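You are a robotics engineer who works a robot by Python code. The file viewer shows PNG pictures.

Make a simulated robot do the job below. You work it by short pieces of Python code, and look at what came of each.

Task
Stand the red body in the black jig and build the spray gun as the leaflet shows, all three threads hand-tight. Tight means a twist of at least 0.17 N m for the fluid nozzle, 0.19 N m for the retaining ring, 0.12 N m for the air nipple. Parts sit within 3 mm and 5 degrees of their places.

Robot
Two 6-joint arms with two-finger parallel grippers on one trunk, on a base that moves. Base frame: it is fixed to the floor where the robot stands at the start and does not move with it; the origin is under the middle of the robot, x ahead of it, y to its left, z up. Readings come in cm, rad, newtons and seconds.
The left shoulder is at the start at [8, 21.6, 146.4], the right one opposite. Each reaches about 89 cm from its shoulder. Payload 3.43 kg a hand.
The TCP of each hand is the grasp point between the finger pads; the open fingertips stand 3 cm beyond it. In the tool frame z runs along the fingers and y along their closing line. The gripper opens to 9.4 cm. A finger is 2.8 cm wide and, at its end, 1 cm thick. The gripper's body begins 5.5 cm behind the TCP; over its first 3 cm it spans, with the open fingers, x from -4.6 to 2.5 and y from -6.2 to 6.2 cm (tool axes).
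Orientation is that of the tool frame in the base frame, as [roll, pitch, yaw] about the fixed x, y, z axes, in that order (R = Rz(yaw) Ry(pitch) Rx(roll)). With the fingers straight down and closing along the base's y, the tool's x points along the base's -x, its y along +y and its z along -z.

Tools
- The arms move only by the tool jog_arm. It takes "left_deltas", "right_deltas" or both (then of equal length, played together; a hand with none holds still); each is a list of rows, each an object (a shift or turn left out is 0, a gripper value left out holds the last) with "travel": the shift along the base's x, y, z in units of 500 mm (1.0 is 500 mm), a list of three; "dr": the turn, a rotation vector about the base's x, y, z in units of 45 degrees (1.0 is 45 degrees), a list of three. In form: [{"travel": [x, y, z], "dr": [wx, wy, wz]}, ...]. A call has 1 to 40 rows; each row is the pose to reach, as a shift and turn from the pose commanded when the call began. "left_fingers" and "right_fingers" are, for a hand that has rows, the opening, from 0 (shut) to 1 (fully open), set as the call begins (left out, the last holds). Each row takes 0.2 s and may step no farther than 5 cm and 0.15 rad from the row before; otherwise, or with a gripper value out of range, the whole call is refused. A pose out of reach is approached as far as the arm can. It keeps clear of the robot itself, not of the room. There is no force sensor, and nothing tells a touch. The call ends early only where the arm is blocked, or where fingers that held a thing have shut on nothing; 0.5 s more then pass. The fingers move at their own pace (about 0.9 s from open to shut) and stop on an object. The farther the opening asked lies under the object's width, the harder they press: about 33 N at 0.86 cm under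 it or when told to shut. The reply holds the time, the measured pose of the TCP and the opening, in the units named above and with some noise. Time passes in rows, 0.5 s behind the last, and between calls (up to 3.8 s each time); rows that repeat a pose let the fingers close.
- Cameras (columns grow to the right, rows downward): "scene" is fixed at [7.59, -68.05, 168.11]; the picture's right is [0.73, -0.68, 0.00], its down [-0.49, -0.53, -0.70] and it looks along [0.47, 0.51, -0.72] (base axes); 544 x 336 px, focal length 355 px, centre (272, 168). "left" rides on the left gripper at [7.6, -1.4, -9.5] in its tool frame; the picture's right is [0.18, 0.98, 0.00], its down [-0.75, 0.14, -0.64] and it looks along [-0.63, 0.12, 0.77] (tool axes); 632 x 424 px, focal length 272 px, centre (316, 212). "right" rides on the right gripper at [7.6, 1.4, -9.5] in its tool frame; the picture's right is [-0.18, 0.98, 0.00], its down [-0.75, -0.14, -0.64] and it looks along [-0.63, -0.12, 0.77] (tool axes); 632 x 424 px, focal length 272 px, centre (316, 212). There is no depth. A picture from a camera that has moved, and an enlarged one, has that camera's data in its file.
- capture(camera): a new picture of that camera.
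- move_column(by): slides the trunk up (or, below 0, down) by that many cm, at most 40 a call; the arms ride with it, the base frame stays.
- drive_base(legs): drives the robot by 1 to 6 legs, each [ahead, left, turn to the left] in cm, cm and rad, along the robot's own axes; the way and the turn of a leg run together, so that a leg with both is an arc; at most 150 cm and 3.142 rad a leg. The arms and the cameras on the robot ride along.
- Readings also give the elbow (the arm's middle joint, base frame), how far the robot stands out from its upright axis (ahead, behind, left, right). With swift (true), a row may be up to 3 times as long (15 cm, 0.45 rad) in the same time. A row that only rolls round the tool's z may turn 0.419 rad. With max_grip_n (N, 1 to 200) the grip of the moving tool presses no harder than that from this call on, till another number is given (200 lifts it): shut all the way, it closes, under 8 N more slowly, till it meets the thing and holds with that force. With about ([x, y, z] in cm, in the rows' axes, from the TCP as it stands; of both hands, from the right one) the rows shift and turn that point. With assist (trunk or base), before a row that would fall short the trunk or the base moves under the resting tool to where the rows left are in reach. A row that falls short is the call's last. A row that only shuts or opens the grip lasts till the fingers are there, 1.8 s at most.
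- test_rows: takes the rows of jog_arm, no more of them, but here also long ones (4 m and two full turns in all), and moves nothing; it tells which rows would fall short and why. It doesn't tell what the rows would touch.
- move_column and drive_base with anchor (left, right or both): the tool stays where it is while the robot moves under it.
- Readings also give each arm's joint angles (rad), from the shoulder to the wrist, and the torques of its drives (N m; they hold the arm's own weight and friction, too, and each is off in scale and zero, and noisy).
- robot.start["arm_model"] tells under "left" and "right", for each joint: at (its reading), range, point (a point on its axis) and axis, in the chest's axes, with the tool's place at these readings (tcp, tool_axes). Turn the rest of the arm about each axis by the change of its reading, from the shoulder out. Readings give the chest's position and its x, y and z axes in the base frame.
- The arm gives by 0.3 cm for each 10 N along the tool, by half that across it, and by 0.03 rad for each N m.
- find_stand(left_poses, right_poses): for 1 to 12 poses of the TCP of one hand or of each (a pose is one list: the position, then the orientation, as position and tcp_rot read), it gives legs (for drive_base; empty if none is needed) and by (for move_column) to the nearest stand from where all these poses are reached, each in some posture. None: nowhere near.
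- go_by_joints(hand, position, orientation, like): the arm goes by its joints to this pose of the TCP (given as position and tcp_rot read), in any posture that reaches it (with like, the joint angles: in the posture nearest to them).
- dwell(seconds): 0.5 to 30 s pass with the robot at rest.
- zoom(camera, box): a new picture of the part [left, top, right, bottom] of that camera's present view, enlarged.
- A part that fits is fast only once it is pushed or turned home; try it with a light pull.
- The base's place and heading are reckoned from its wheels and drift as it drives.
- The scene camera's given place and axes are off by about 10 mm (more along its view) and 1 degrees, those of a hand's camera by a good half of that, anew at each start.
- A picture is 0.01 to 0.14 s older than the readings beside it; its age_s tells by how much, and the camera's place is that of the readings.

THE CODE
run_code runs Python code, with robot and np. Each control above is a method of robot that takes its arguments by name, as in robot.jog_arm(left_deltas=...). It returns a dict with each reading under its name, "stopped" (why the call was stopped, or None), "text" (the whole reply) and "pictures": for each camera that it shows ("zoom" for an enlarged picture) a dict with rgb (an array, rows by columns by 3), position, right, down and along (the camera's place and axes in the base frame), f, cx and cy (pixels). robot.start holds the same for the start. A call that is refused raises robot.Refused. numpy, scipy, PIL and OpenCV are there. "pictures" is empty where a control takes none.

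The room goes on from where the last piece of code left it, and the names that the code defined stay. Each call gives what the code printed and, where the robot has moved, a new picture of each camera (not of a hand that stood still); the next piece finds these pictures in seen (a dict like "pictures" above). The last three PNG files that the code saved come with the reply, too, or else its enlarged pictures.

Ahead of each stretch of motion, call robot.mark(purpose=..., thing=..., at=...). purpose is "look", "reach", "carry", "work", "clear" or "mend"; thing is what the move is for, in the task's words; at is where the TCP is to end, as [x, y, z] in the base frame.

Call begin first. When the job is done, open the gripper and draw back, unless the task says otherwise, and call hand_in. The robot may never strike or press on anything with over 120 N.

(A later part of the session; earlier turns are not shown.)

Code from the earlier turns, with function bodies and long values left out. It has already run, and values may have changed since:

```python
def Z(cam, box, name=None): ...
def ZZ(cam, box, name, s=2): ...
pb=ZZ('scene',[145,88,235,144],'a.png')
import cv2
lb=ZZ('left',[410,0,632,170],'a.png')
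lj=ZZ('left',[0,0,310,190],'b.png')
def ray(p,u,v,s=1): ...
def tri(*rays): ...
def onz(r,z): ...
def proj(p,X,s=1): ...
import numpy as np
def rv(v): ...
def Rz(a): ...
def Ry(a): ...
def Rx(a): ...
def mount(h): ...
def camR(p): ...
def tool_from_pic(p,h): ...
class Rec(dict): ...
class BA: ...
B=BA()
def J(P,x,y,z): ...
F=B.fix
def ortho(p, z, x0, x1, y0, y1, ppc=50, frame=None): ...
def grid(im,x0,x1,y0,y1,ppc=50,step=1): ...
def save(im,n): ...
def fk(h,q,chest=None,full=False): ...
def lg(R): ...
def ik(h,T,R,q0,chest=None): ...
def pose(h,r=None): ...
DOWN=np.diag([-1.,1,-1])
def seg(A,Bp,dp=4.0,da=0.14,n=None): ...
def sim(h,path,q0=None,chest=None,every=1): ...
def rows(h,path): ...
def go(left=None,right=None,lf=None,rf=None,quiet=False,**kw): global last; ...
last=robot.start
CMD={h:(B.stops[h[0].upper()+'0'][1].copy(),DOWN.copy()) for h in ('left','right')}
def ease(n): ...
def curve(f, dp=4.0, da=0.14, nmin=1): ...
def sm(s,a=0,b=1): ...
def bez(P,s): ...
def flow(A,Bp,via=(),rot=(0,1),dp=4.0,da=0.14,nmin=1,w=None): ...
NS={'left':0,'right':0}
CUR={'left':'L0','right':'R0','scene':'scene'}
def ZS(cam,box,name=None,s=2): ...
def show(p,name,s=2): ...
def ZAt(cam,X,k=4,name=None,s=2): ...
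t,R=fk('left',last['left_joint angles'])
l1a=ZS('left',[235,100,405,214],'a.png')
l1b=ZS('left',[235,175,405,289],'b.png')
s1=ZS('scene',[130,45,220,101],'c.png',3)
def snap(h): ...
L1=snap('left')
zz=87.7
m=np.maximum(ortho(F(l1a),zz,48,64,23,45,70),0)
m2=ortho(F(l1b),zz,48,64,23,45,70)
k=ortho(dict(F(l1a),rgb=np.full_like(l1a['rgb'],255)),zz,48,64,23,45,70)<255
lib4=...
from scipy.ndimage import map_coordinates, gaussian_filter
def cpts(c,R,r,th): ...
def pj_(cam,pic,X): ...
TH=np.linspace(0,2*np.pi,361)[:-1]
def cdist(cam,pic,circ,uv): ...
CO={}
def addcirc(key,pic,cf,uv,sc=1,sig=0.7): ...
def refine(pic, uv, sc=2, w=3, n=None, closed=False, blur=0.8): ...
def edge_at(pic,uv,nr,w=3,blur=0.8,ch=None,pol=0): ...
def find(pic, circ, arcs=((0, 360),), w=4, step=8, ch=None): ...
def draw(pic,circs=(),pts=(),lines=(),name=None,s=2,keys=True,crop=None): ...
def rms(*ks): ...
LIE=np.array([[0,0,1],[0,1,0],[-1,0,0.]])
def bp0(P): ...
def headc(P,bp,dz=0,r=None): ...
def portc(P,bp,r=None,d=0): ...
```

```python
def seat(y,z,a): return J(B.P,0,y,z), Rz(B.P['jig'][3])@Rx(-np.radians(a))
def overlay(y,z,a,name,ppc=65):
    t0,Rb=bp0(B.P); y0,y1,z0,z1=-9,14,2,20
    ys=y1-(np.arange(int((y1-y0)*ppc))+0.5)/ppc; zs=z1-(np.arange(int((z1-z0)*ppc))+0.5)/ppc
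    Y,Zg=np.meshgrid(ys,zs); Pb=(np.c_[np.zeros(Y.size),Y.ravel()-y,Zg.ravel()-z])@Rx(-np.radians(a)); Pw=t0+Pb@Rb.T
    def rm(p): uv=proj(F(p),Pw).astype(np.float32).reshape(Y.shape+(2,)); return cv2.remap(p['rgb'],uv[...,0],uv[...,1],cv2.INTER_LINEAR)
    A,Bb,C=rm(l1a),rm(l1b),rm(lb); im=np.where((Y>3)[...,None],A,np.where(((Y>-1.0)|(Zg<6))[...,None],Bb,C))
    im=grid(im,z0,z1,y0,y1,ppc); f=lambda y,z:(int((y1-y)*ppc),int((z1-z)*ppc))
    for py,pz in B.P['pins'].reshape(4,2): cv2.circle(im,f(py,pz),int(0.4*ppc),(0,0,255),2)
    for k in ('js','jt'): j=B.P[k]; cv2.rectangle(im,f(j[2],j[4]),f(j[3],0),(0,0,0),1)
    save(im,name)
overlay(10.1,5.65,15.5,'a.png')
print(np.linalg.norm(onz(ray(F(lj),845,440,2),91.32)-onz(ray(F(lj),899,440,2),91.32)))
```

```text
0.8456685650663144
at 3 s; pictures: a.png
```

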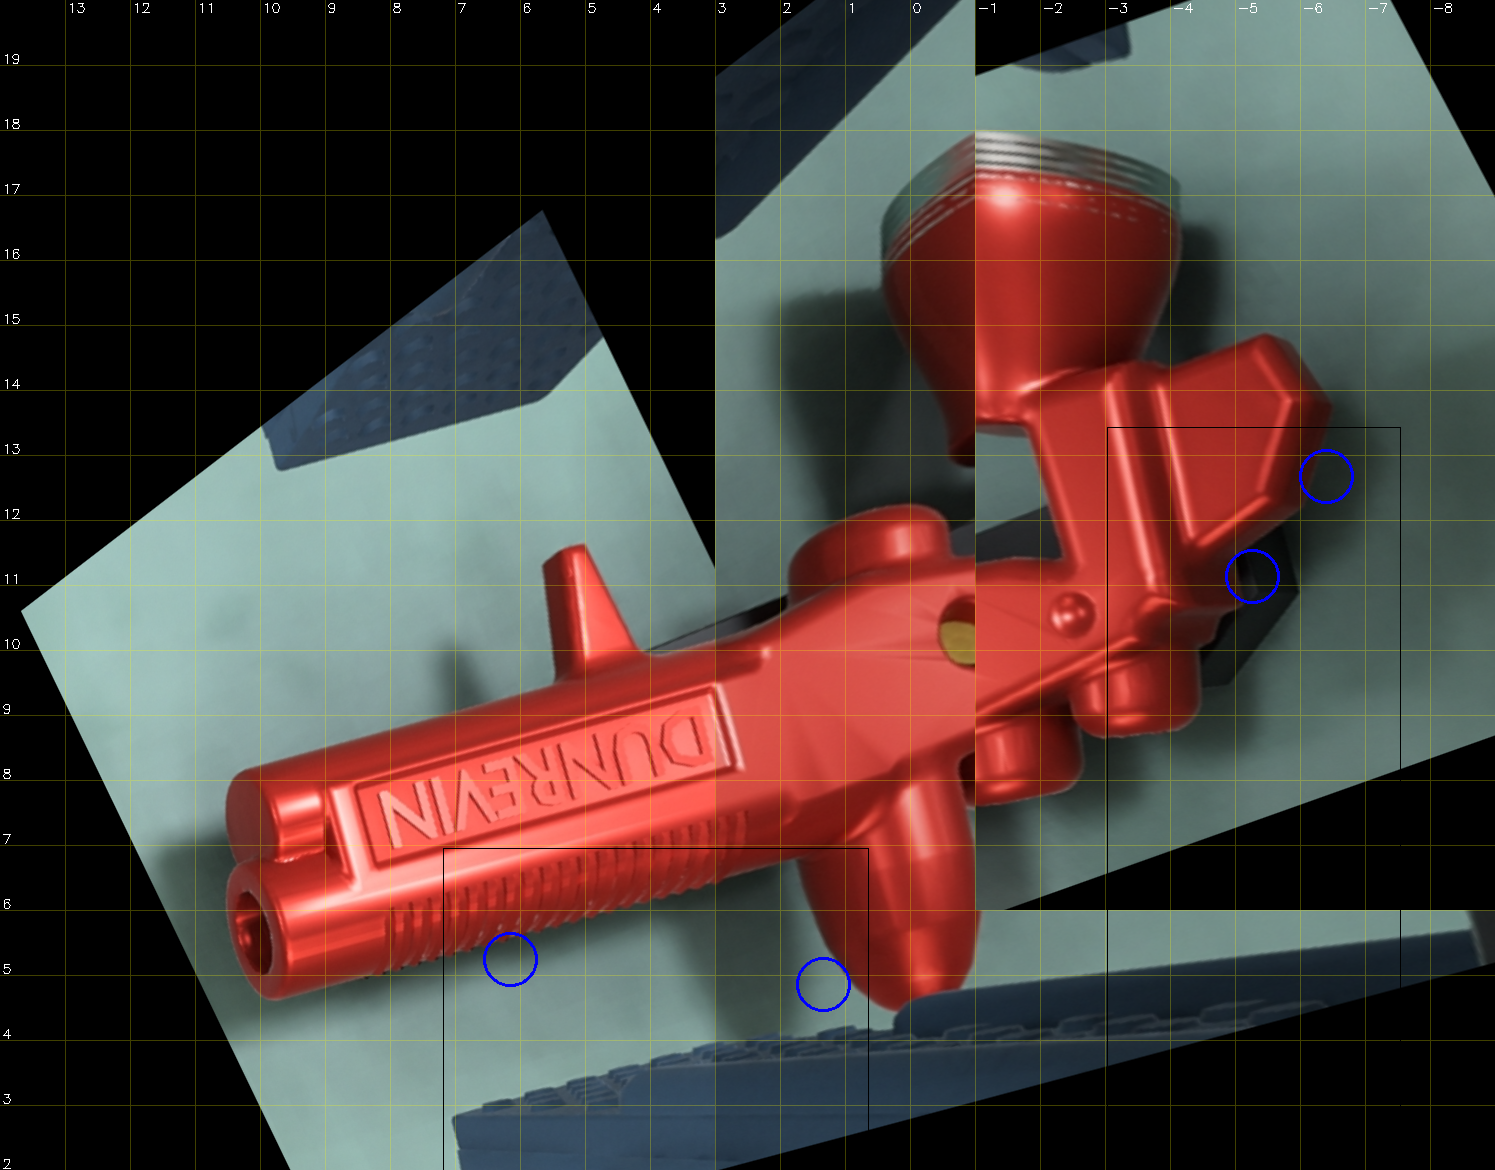

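```python
t0,Rb=bp0(B.P)
G=(t0+Rb@np.array([-2.15,-0.6,0.69])-np.array([0,0.08,0.08]), Rz(B.P['b0'][3]-np.pi/2)@DOWN)
print(G[0])
robot.mark(purpose='reach',thing='red body',at=G[0].tolist())
go(left=flow(CMD['left'],G,dp=2.0))
L2=snap('left')
t,R=B.tool(B.P,'L2'); print(Rb.T@(t-t0))
l2a=ZS('left',[220,110,430,251],'a.png')
draw(l2a,circs=[portc(B.P,bp0(B.P))],name='a.png');
```

```text
[52.681 41.751 89.516]
left t=4.4 [52.68 41.94 89.51] dp [-0.001  0.189 -0.006] dr [-0.0053, 0.002, -0.0046] w 6.52 q [0.431, 0.396, 0.0, 1.154, 0.003, -1.552, -1.892] tq [-0.2, 18.08, -0.72, 7.95, -0.05, 0.32, 0.05] chest 146.38
L2 est-cmd [-0.036  0.192  0.032] [-0.0047, 0.0018, -0.0038] | [[-0.05, 0.21, 0.07], [-0.0, 0.19, -0.01], [-0.07, 0.16, 0.02]]
[-2.102 -0.485  0.667]
at 4 s; pictures: scene, left, a.png
```

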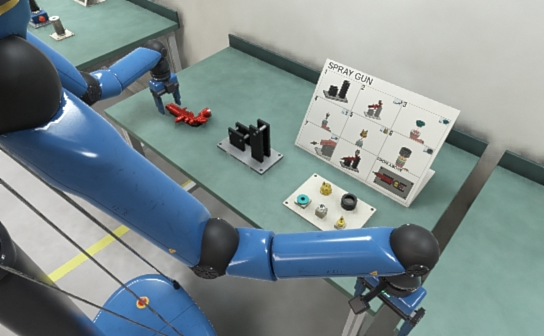

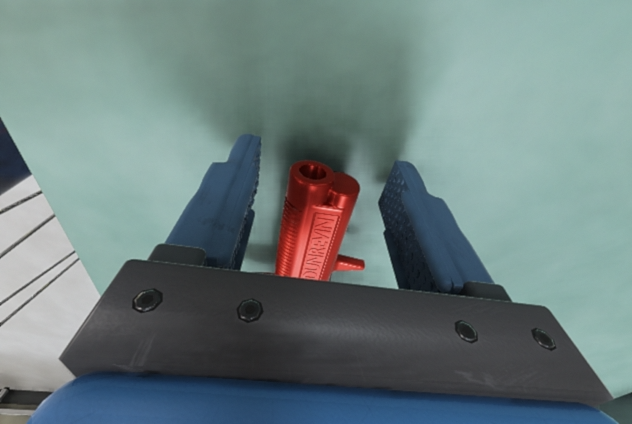

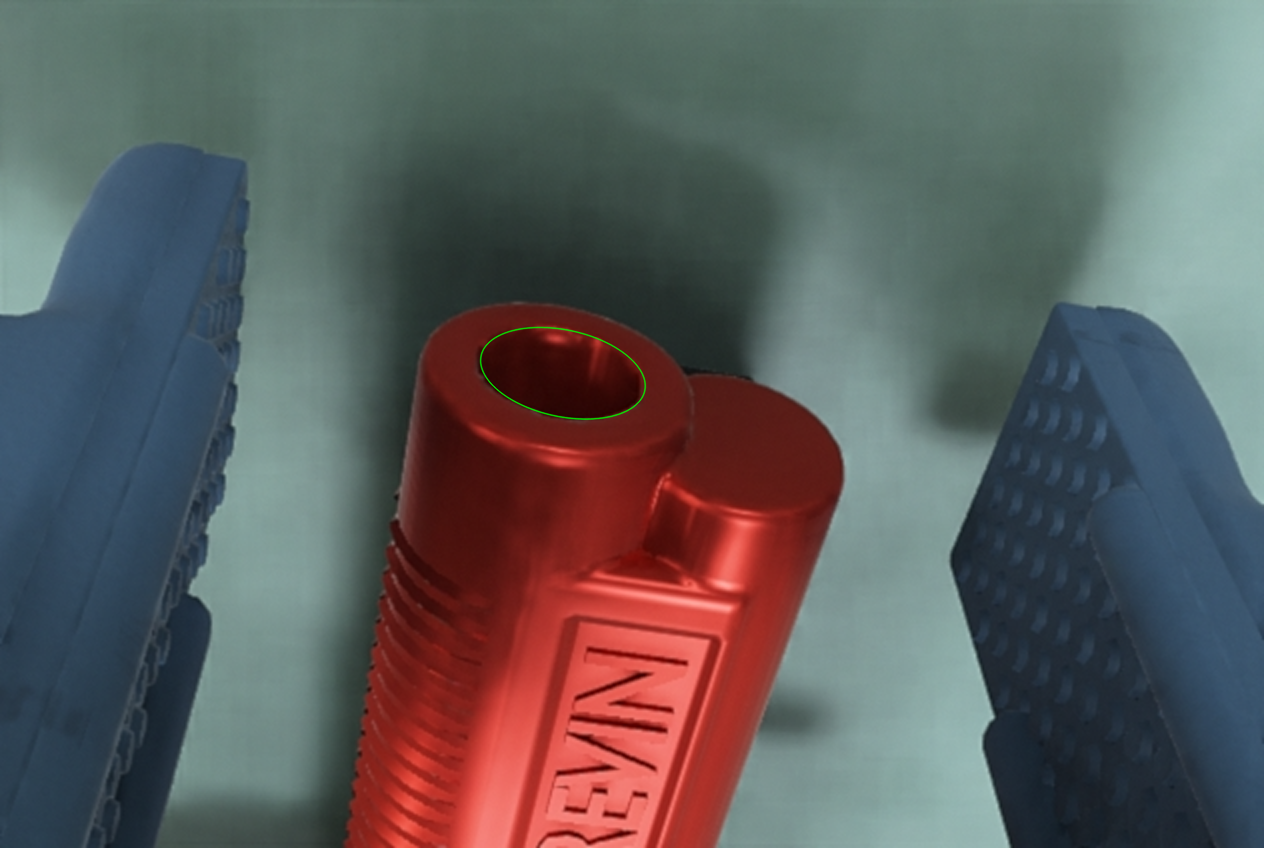

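```python
addcirc('port2',l2a,lambda P:portc(P,bp0(P)),find(l2a,portc(B.P,bp0(B.P)),w=4,step=15),1,1)
B.add(l2a,2,'label3',567,615,sig=3); B.add(l2a,2,'label4',725,639,sig=3)
G=(G[0]+np.array([0.02,-0.1,0]),G[1])
go(left=[G],lf=0)
L3=snap('left'); l3a=ZS('left',[220,110,430,251])
up=(G[0]+np.array([0,0,2.0]),G[1])
robot.mark(purpose='carry',thing='red body',at=[57.1,13.4,92.6])
go(left=flow(G,up,dp=0.6))
L4=snap('left'); l4a=ZS('left',[220,110,430,251])
save(np.vstack([l3a['rgb'],l4a['rgb']]),'a.png')
s4=ZS('scene',[145,82,235,138],'b.png')
```

```text
left t=5.6 [52.66 41.87 89.62] dp [-0.041  0.219  0.104] dr [-0.0017, -0.0028, -0.0036] w 3.51 q [0.426, 0.391, 0.0, 1.162, 0.002, -1.553, -1.887] tq [-0.43, 19.63, -0.73, 7.83, -0.17, 0.37, 0.06] chest 146.38
L3 est-cmd [-0.066  0.178  0.072] [-0.0018, -0.0015, -0.0039] | [[-0.08, 0.21, 0.06], [-0.04, 0.22, 0.1], [-0.09, 0.02, 0.03]]
left t=7.2 [52.63 41.64 91.38] dp [-0.071 -0.011 -0.136] dr [0.0003, -0.0026, -0.0036] w 3.54 q [0.422, 0.384, 0.0, 1.236, 0.002, -1.616, -1.883] tq [-0.05, 20.31, -0.8, 9.05, 0.39, 0.24, 0.08] chest 146.38
L4 est-cmd [-0.013 -0.015 -0.132] [-0.0002, -0.0027, -0.0036] | [[-0.01, 0.03, -0.22], [-0.07, -0.01, -0.14], [0.09, -0.1, 0.04]]
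at 7 s; pictures: scene, left, a.png, b.png
```

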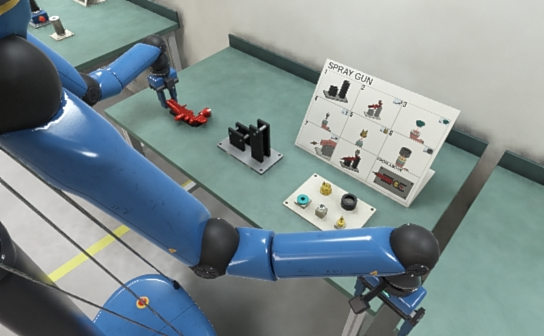

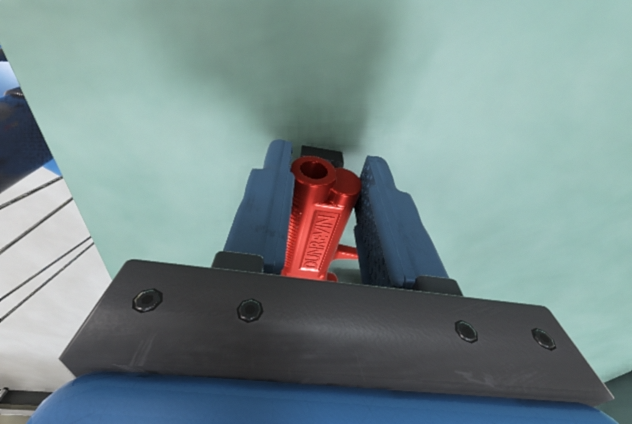

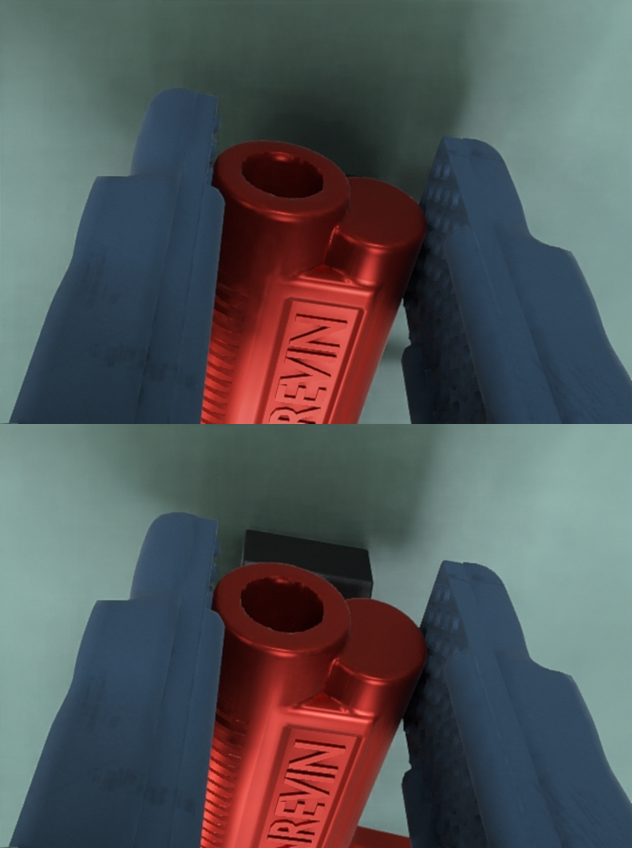

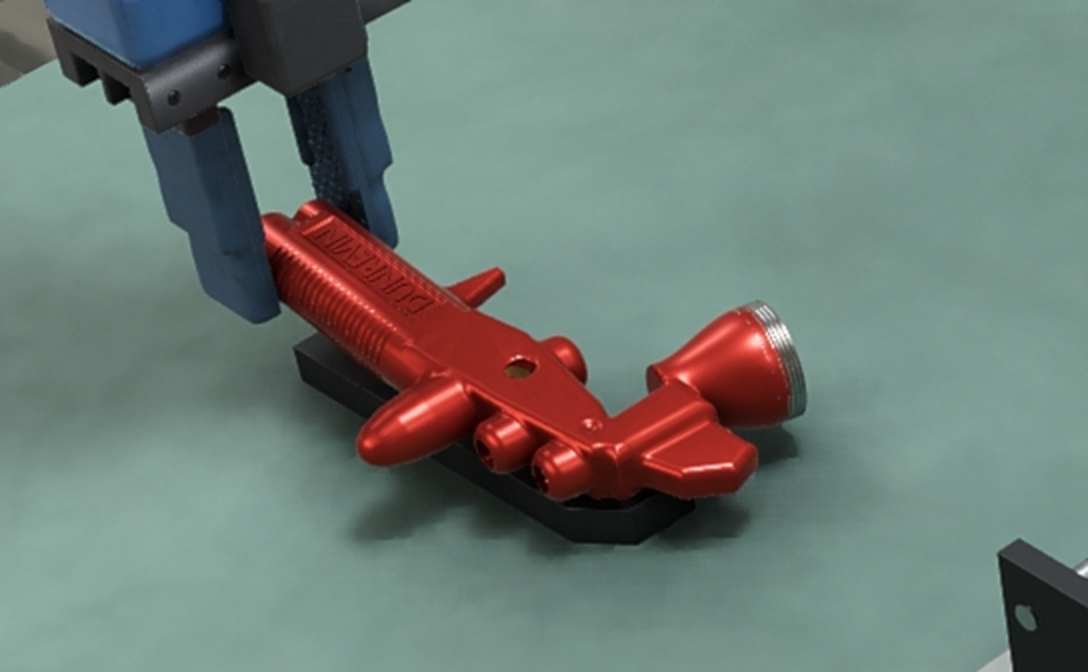

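```python
robot.mark(purpose='mend',thing='red body',at=G[0].tolist())
go(left=flow(CMD['left'],(G[0]+[0,0.03,-0.03],G[1]),dp=0.7))
go(left=[CMD['left']],lf=5.0,quiet=True)
T=(np.array([52.95,32.3,94.3]),Rz(np.radians(2.5)-np.pi/2)@DOWN)
robot.mark(purpose='reach',thing='red body',at=T[0].tolist())
go(left=flow(CMD['left'],T,via=[CMD['left'][0]+[0,0,5.5],[52.8,39,94.6]],dp=2.5),lf=9.4)
L5=snap('left')
l5a=ZS('left',[200,110,450,278],'a.png')
s5=ZS('scene',[145,88,235,144],'b.png')
```

```text
left t=8.5 [52.73 41.64 89.66] dp [ 0.029 -0.041  0.174] dr [-0.0145, -0.0053, -0.0025] w 3.55 q [0.428, 0.398, 0.0, 1.154, 0.014, -1.555, -1.89] tq [-0.77, 18.42, -0.81, 7.66, -0.03, 0.29, 0.04] chest 146.38
left t=11.0 [52.79 32.32 94.34] dp [-0.16  0.02  0.04] dr [0.001, -0.0004, 0.0036] w 9.37 q [0.234, 0.298, 0.0, 1.454, -0.002, -1.749, -1.758] tq [0.06, 17.35, -0.78, 7.66, 0.06, 0.34, 0.03] chest 146.38
L5 est-cmd [-0.07   0.019  0.059] [0.0017, -0.0016, 0.003] | [[-0.0, 0.07, 0.04], [-0.16, 0.02, 0.04], [-0.03, -0.09, 0.13]]
at 11 s; pictures: scene, left, a.png, b.png
```

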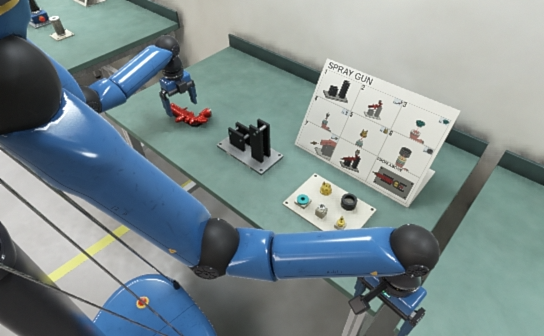

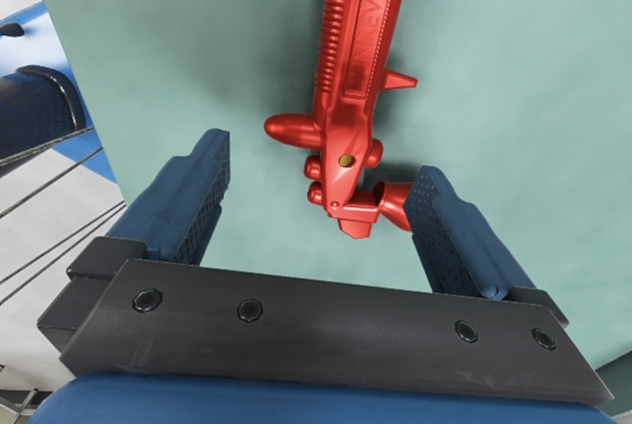

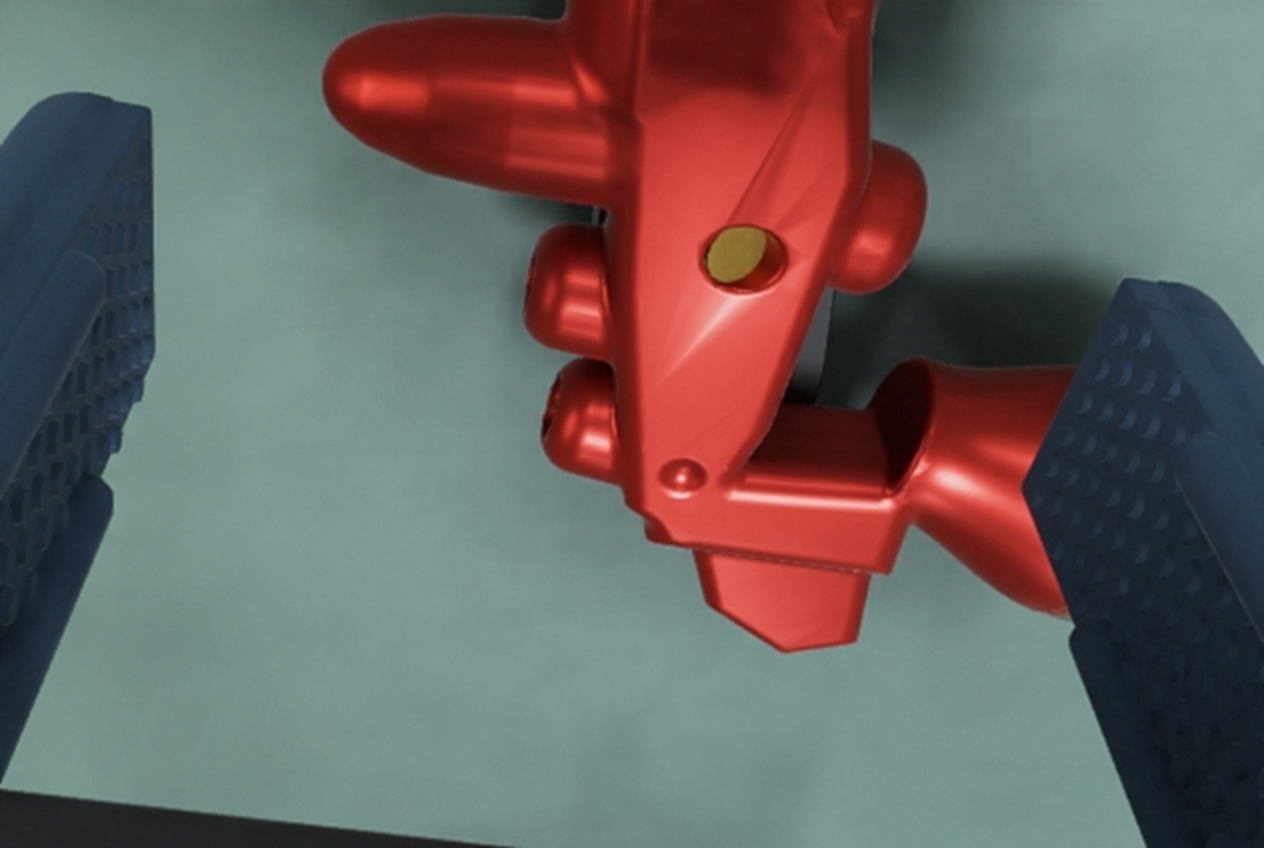

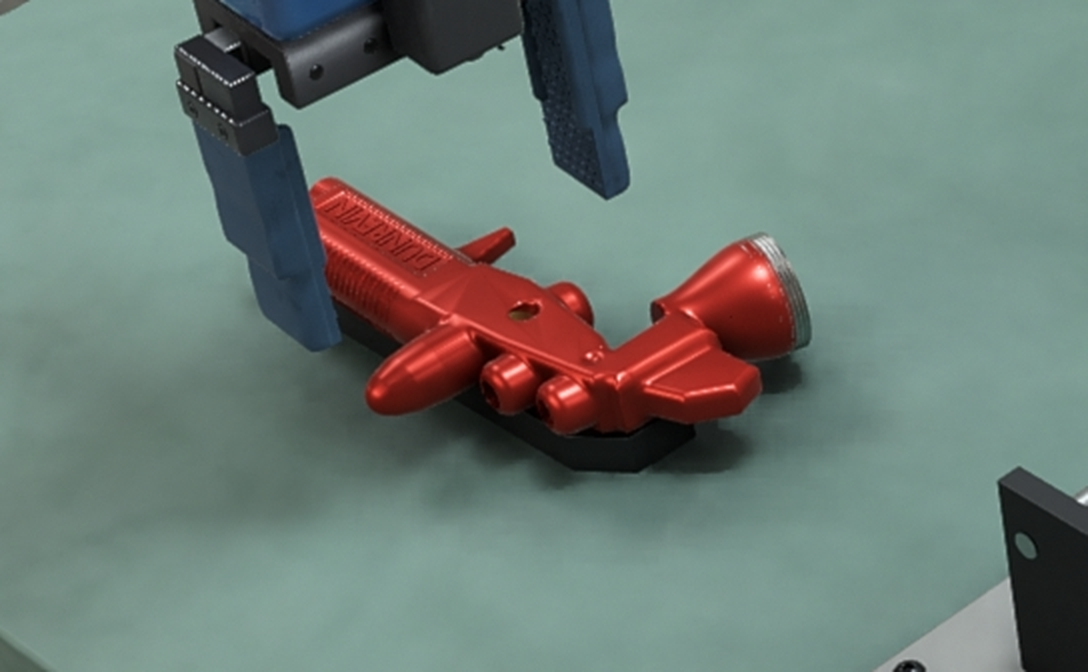

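```python
l5b=ZS('left',[250,10,480,164],'c.png')
def bfeat(P,n): t,R=bp0(P); return R.T@(P['p_'+n]-t)
def bodypts(tag,bp):
    for n in ('hole','rivet','label1','label2','label3','label4'):
        B.pts[n+tag]=lambda P,n=n:(lambda tr:tr[0]+tr[1]@bfeat(P,n))(bp(P))
B.par('b1',B.P['b0'].copy())
def bp1(P): b=P['b1']; return np.array([b[0],b[1],P['b0'][2]]),Rz(b[3])@LIE
bodypts('_1',bp1)
B.add(l5a,2,'hole_1',744,259,sig=2);B.add(l5a,2,'rivet_1',683,477,sig=2.5);B.add(s5,2,'hole_1',523,310,sig=2);B.add(s5,2,'rivet_1',595,356,sig=2)
B.add(s5,2,'b1',317,71,on='L5');B.add(s5,2,'b2',371,46,on='L5');B.add(s5,2,'tmp',607,199,sig=2,on='L5')
B.solve(); B.show('b0','b1','bg','left_t','left_r','jig','n_L5')
def overlay2(p,bp,y,z,a,name,ppc=100,box=(-5,7,2,16),fing=None):
    t0,Rb=bp; y0,y1,z0,z1=box
    ys=y1-(np.arange(int((y1-y0)*ppc))+0.5)/ppc; zs=z1-(np.arange(int((z1-z0)*ppc))+0.5)/ppc
    Y,Zg=np.meshgrid(ys,zs); Pb=(np.c_[np.zeros(Y.size),Y.ravel()-y,Zg.ravel()-z])@Rx(-np.radians(a)); Pw=t0+Pb@Rb.T
    uv=proj(F(p),Pw).astype(np.float32).reshape(Y.shape+(2,)); im=cv2.remap(p['rgb'],uv[...,0],uv[...,1],cv2.INTER_LINEAR)
    im=grid(im,z0,z1,y0,y1,ppc); f=lambda y,z:(int((y1-y)*ppc),int((z1-z)*ppc))
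    for py,pz in B.P['pins'].reshape(4,2): cv2.circle(im,f(py,pz),int(0.4*ppc),(0,0,255),2)
    for k in ('js','jt'): j=B.P[k]; cv2.rectangle(im,f(j[2],j[4]),f(j[3],0),(0,0,0),1)
    if fing:
        cy,cz,ta,w=fing; ta=np.radians(ta); u=np.array([np.cos(ta),-np.sin(ta)]); n=np.array([np.sin(ta),np.cos(ta)])
        for s in (1,-1):
            for th in (1.0,1.5):
                q=[np.array([cy,cz])+u*a_+n*s*b_ for a_,b_ in ((1.4,w/2),(1.4,w/2+th),(-1.4,w/2+th),(-1.4,w/2))]
                cv2.polylines(im,[np.array([f(*x) for x in q])],True,(255,255,255),1)
    if name: save(im,name)
    return im
fg=(0.0,8.4,12,8.6)
save(np.hstack([overlay2(l5a,bp1(B.P),10.17,5.68,15.2,None,80,(-5,5,2,16),fg),overlay2(lb,bp0(B.P),10.17,5.68,15.2,None,80,(-5,5,2,16),fg)]),'a.png')
```

```text
cost 105.2 nobs 214 it 4
b0 [51.8973, 42.3652, 87.4605, 0.1123] +- [0.0253, 0.0308, 0.0664, 0.0043]
b1 [52.0352, 42.3162, 87.4457, 0.1119] +- [0.1742, 0.0652, 50.0, 0.0148]
bg [-14.8306, 8.0657, 0.2758, 1.8748, 0.6529] +- [0.055, 0.0623, 0.0155, 0.0257, 0.0068]
left_t [-0.495, -0.3915, 0.4749] +- [0.0314, 0.0107, 0.0657]
left_r [0.0076, 0.002, 0.0016] +- [0.0016, 0.0011, 0.001]
jig [60.2237, 3.7235, 86.0898, 0.1108] +- [0.0369, 0.0362, 0.0714, 0.0013]
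n_L5 [0.0427, -0.0258, 0.0107, -0.0001, -0.0001, 0.0001] +- [0.026, 0.0293, 0.0276, 0.001, 0.001, 0.001]
at 11 s; pictures: c.png, a.png
```

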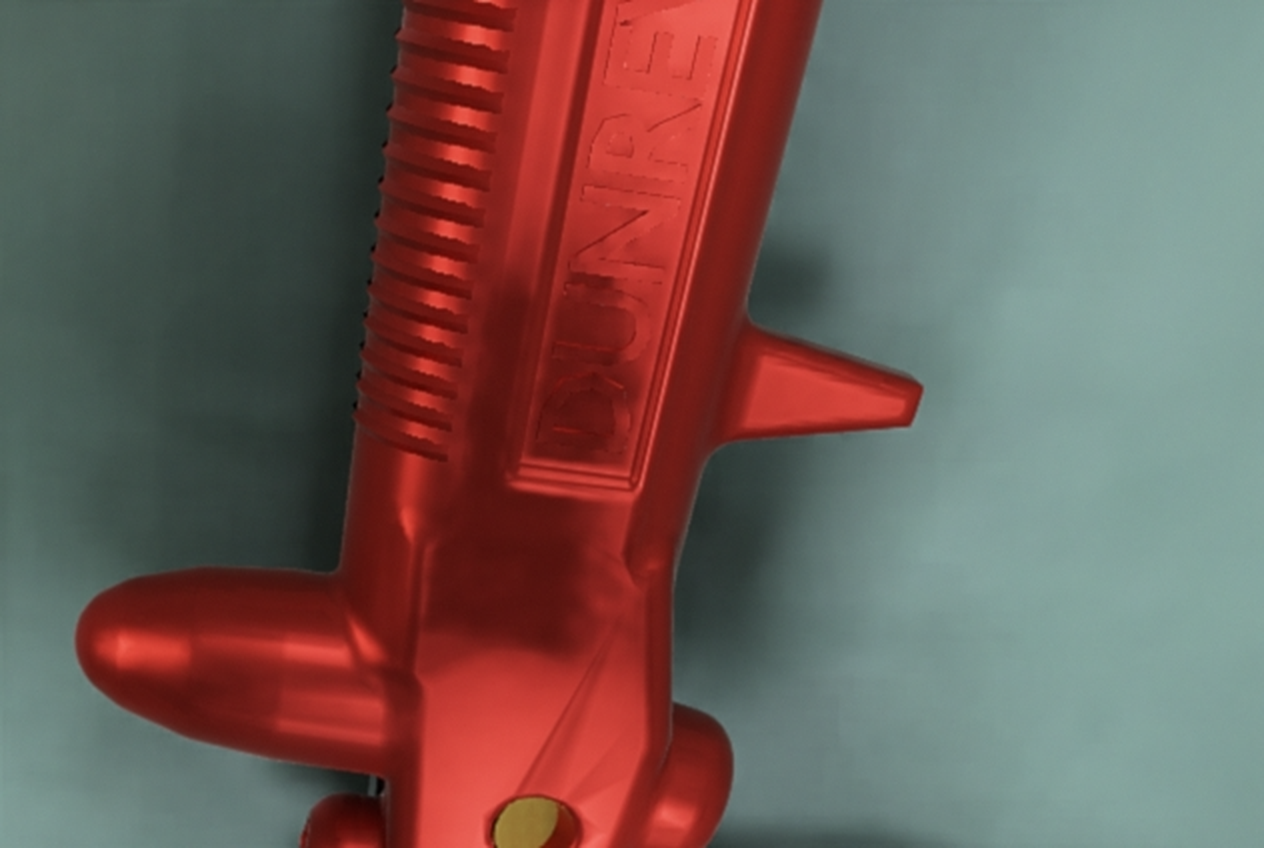

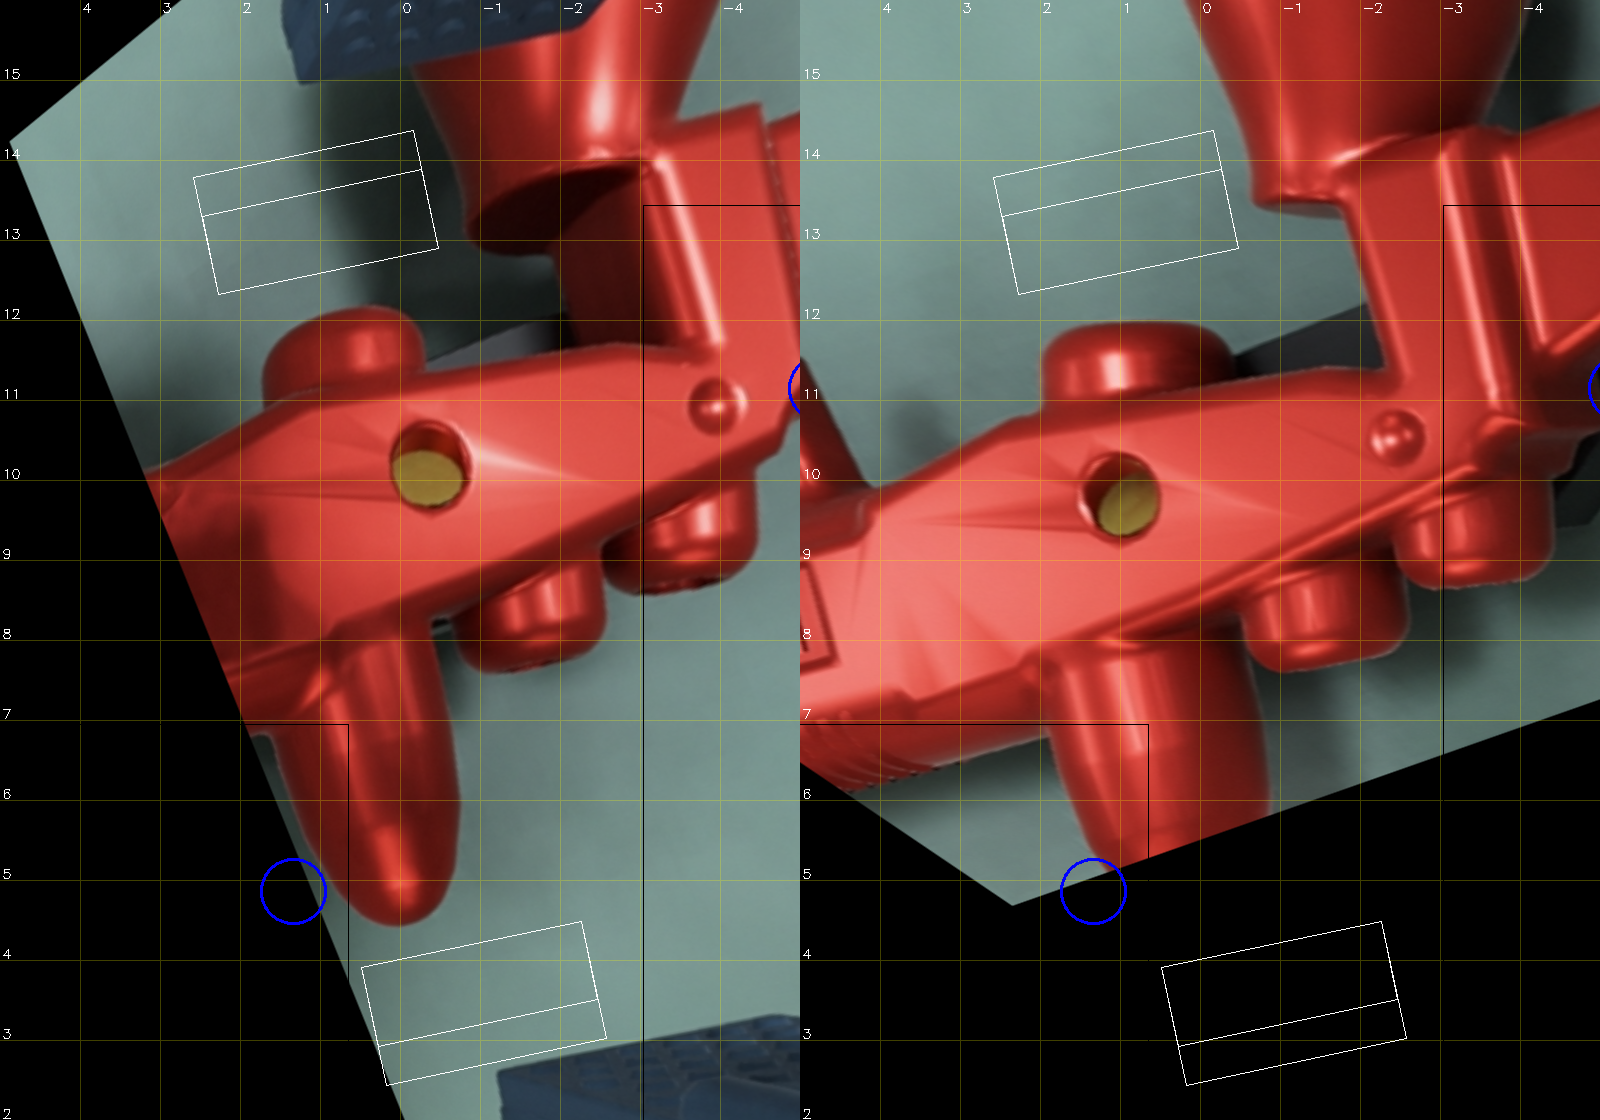

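```python
B.add(l5b,2,'label1_1',510,483,sig=4);B.add(l5b,2,'label2_1',637,492,sig=4)
B.solve(); B.show('b1')
SEAT=(10.17,5.68,15.2)
tb=Rx(np.radians(15.2))@np.array([-2.1,-0.091-SEAT[0],8.327-SEAT[1]])
t1,Rb1=bp1(B.P)
G=(t1+Rb1@tb+np.array([0.03,-0.05,-0.04]), Rz(B.P['b1'][3]-np.radians(3.2)-np.pi/2)@DOWN)
print(tb,G[0])
robot.mark(purpose='reach',thing='red body',at=G[0].tolist())
go(left=flow(CMD['left'],G,via=[G[0]+[0,0,3.5]],dp=1.3),lf=8.6)
L6=snap('left'); t,R=B.tool(B.P,'L6'); print(Rb1.T@(t-t1)-tb)
l6a=ZS('left',[200,110,450,278],'a.png')
draw(l6a,pts=[B.X(n+'_1') for n in ('hole','rivet','label1','label2')],name='a.png');
```

```text
cost 106.4 nobs 218 it 4
b1 [52.0714, 42.3059, 87.4457, 0.109] +- [0.0785, 0.0522, 50.0, 0.0086]
[ -2.1   -10.596  -0.136] [53.119 31.708 89.521]
left t=12.4 [53.05 31.56 89.52] dp [-0.069 -0.148 -0.001] dr [0.001, 0.0006, 0.003] w 8.59 q [0.218, 0.302, 0.0, 1.295, -0.002, -1.597, -1.735] tq [-0.41, 16.64, -0.75, 7.41, -0.03, 0.33, 0.07] chest 146.38
L6 est-cmd [-0.036 -0.113  0.025] [0.001, 0.0006, 0.0021] | [[-0.01, -0.03, 0.05], [-0.07, -0.15, -0.0], [-0.02, -0.21, 0.02]]
[ 0.015 -0.161 -0.024]
at 12 s; pictures: scene, left, a.png
```

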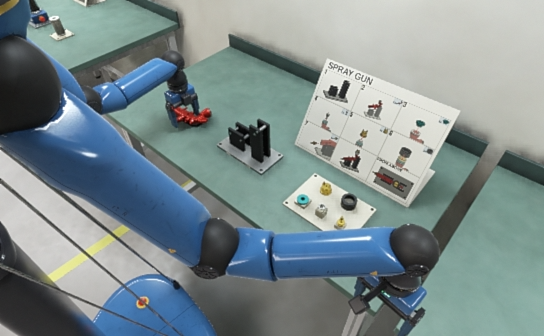

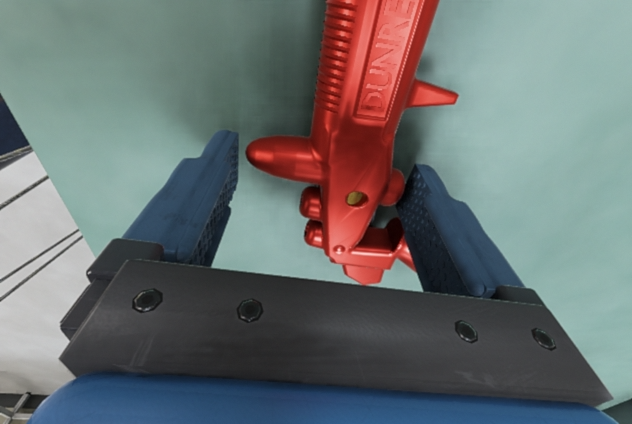

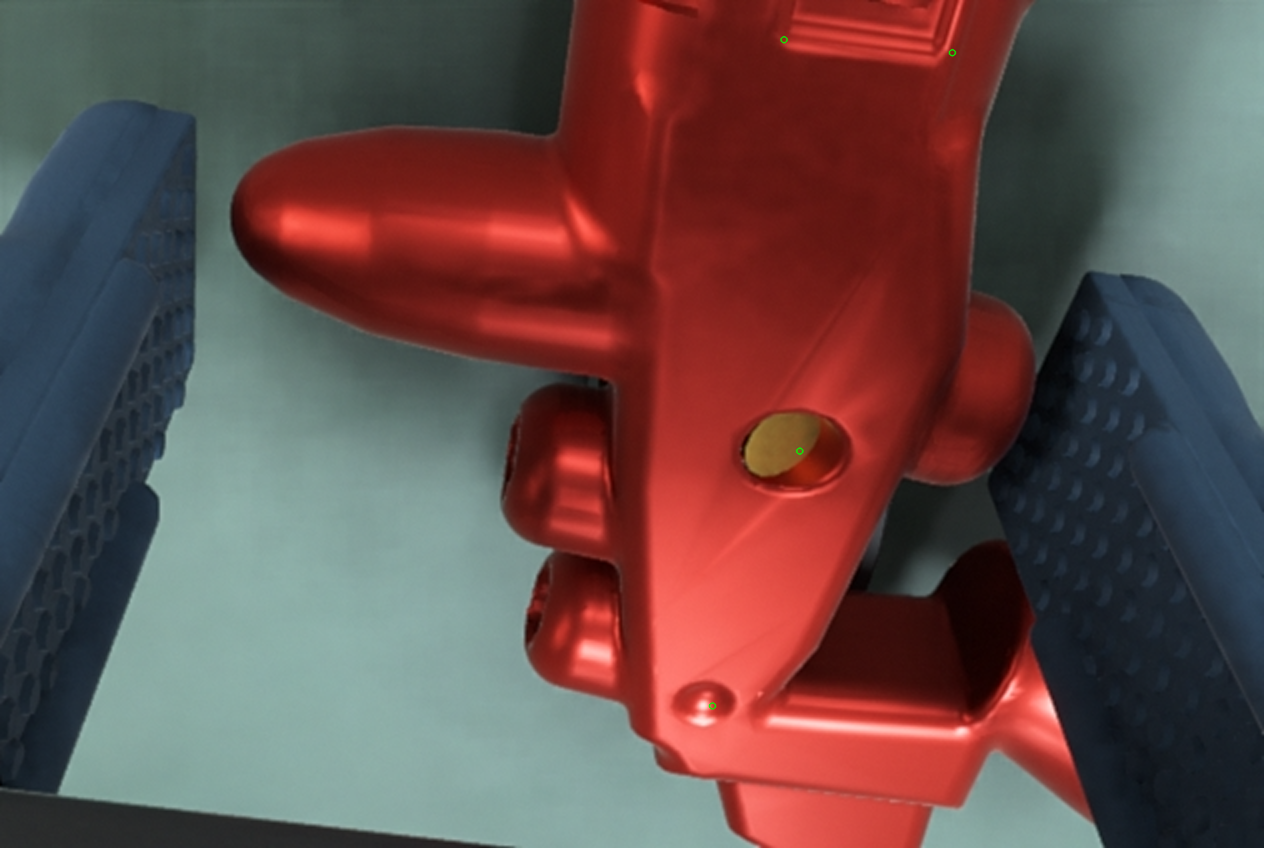

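```python
B.add(l6a,2,'hole_1',795,451,sig=2.5);B.add(l6a,2,'rivet_1',705,704,sig=3)
B.solve(); t1,Rb1=bp1(B.P)
t,R=B.tool(B.P,'L6'); print(Rb1.T@(t-t1)-tb, 'horn in tool',R.T@(onz(ray(F(l6a),285,215,2),t1[2])-t))
G=(G[0]+np.array([0,0.18,0]),G[1])
go(left=[G]*4,lf=0)
L7=snap('left'); l7a=ZS('left',[200,110,450,278])
t,R=B.tool(B.P,'L7'); print(Rb1.T@(t-t1)-tb)
show(l7a,'a.png')
```

```text
cost 107.5 nobs 222 it 4
[ 0.011 -0.159  0.019] horn in tool [ 1.003 -3.368  2.092]
left t=13.5 [53.1  31.8  89.54] dp [-0.019 -0.088  0.019] dr [0.001, -0.0005, 0.002] w 7.52 q [0.223, 0.305, 0.0, 1.29, 0.0, -1.597, -1.74] tq [-0.31, 16.48, -0.74, 8.01, 0.05, 0.44, 0.03] chest 146.38
L7 est-cmd [-0.014 -0.092 -0.02 ] [-0.0004, 0.0002, 0.0011] | [[0.01, -0.05, -0.07], [-0.02, -0.09, 0.02], [-0.04, -0.19, -0.0]]
[0.06  0.036 0.039]
at 14 s; pictures: scene, left, a.png
```

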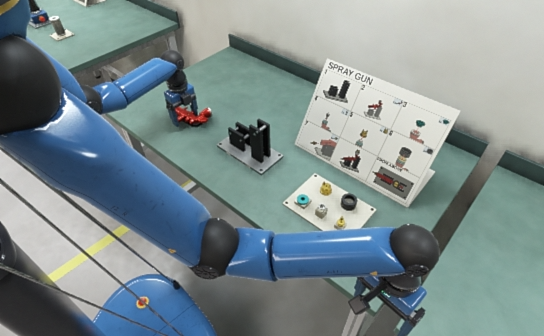

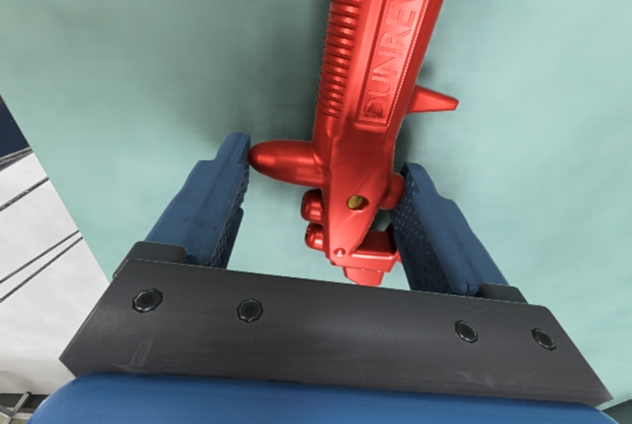

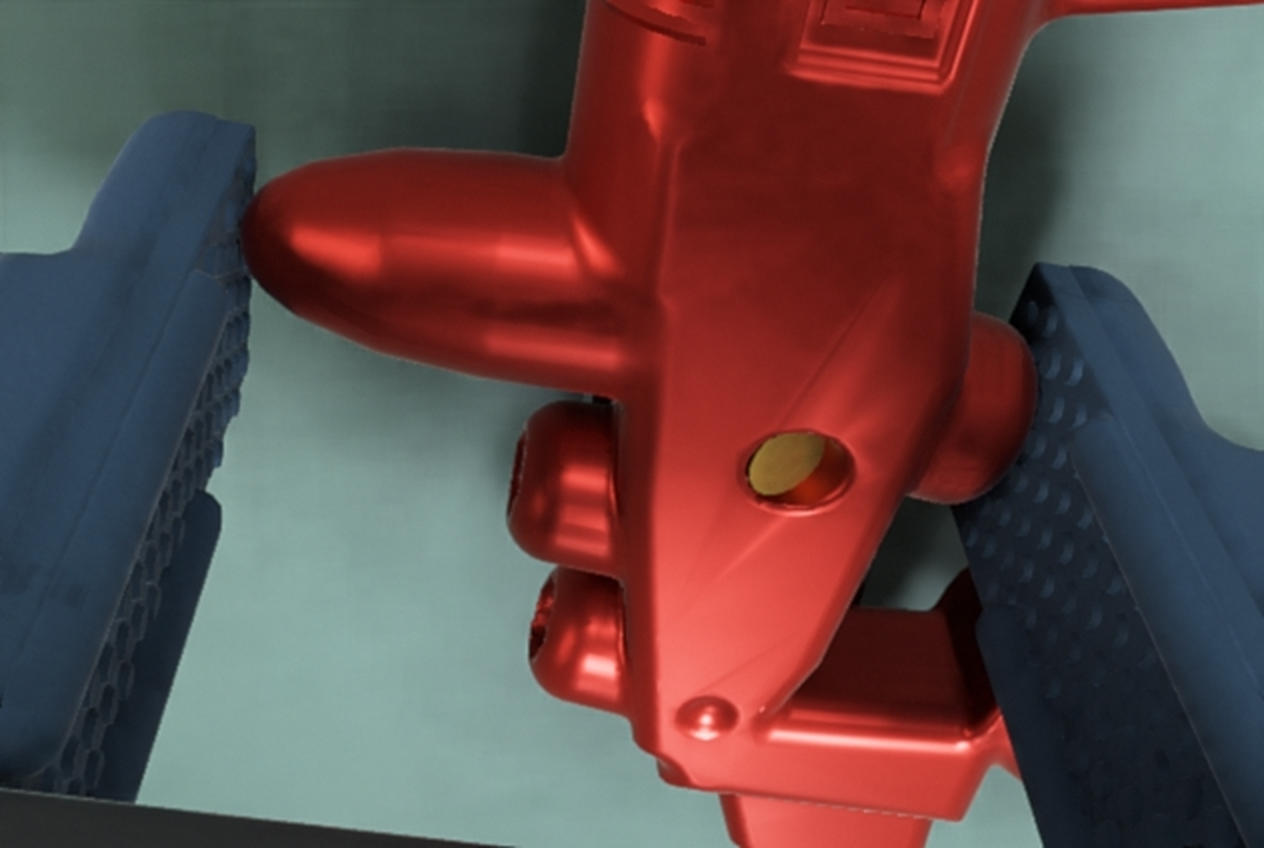

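```python
robot.mark(purpose='carry',thing='red body',at=J(B.P,-2.1,-0.1,8.33).tolist())
go(left=flow(G,(G[0]+[0,0,3.0],G[1]),dp=0.8))
L8=snap('left'); l8a=ZS('left',[200,110,450,278],'a.png')
s8=ZS('scene',[145,82,235,138],'b.png')
```

```text
left t=14.9 [53.2  31.88 92.61] dp [ 0.081 -0.008  0.089] dr [0.0016, 0.0067, 0.001] w 7.51 q [0.225, 0.304, 0.0, 1.388, 0.0, -1.695, -1.742] tq [0.07, 19.73, -0.87, 9.18, -0.03, 0.4, 0.02] chest 146.38
L8 est-cmd [ 0.043 -0.03   0.063] [0.0002, 0.0047, 0.0016] | [[-0.01, -0.04, 0.03], [0.08, -0.01, 0.09], [0.08, -0.05, 0.08]]
at 15 s; pictures: scene, left, a.png, b.png
```

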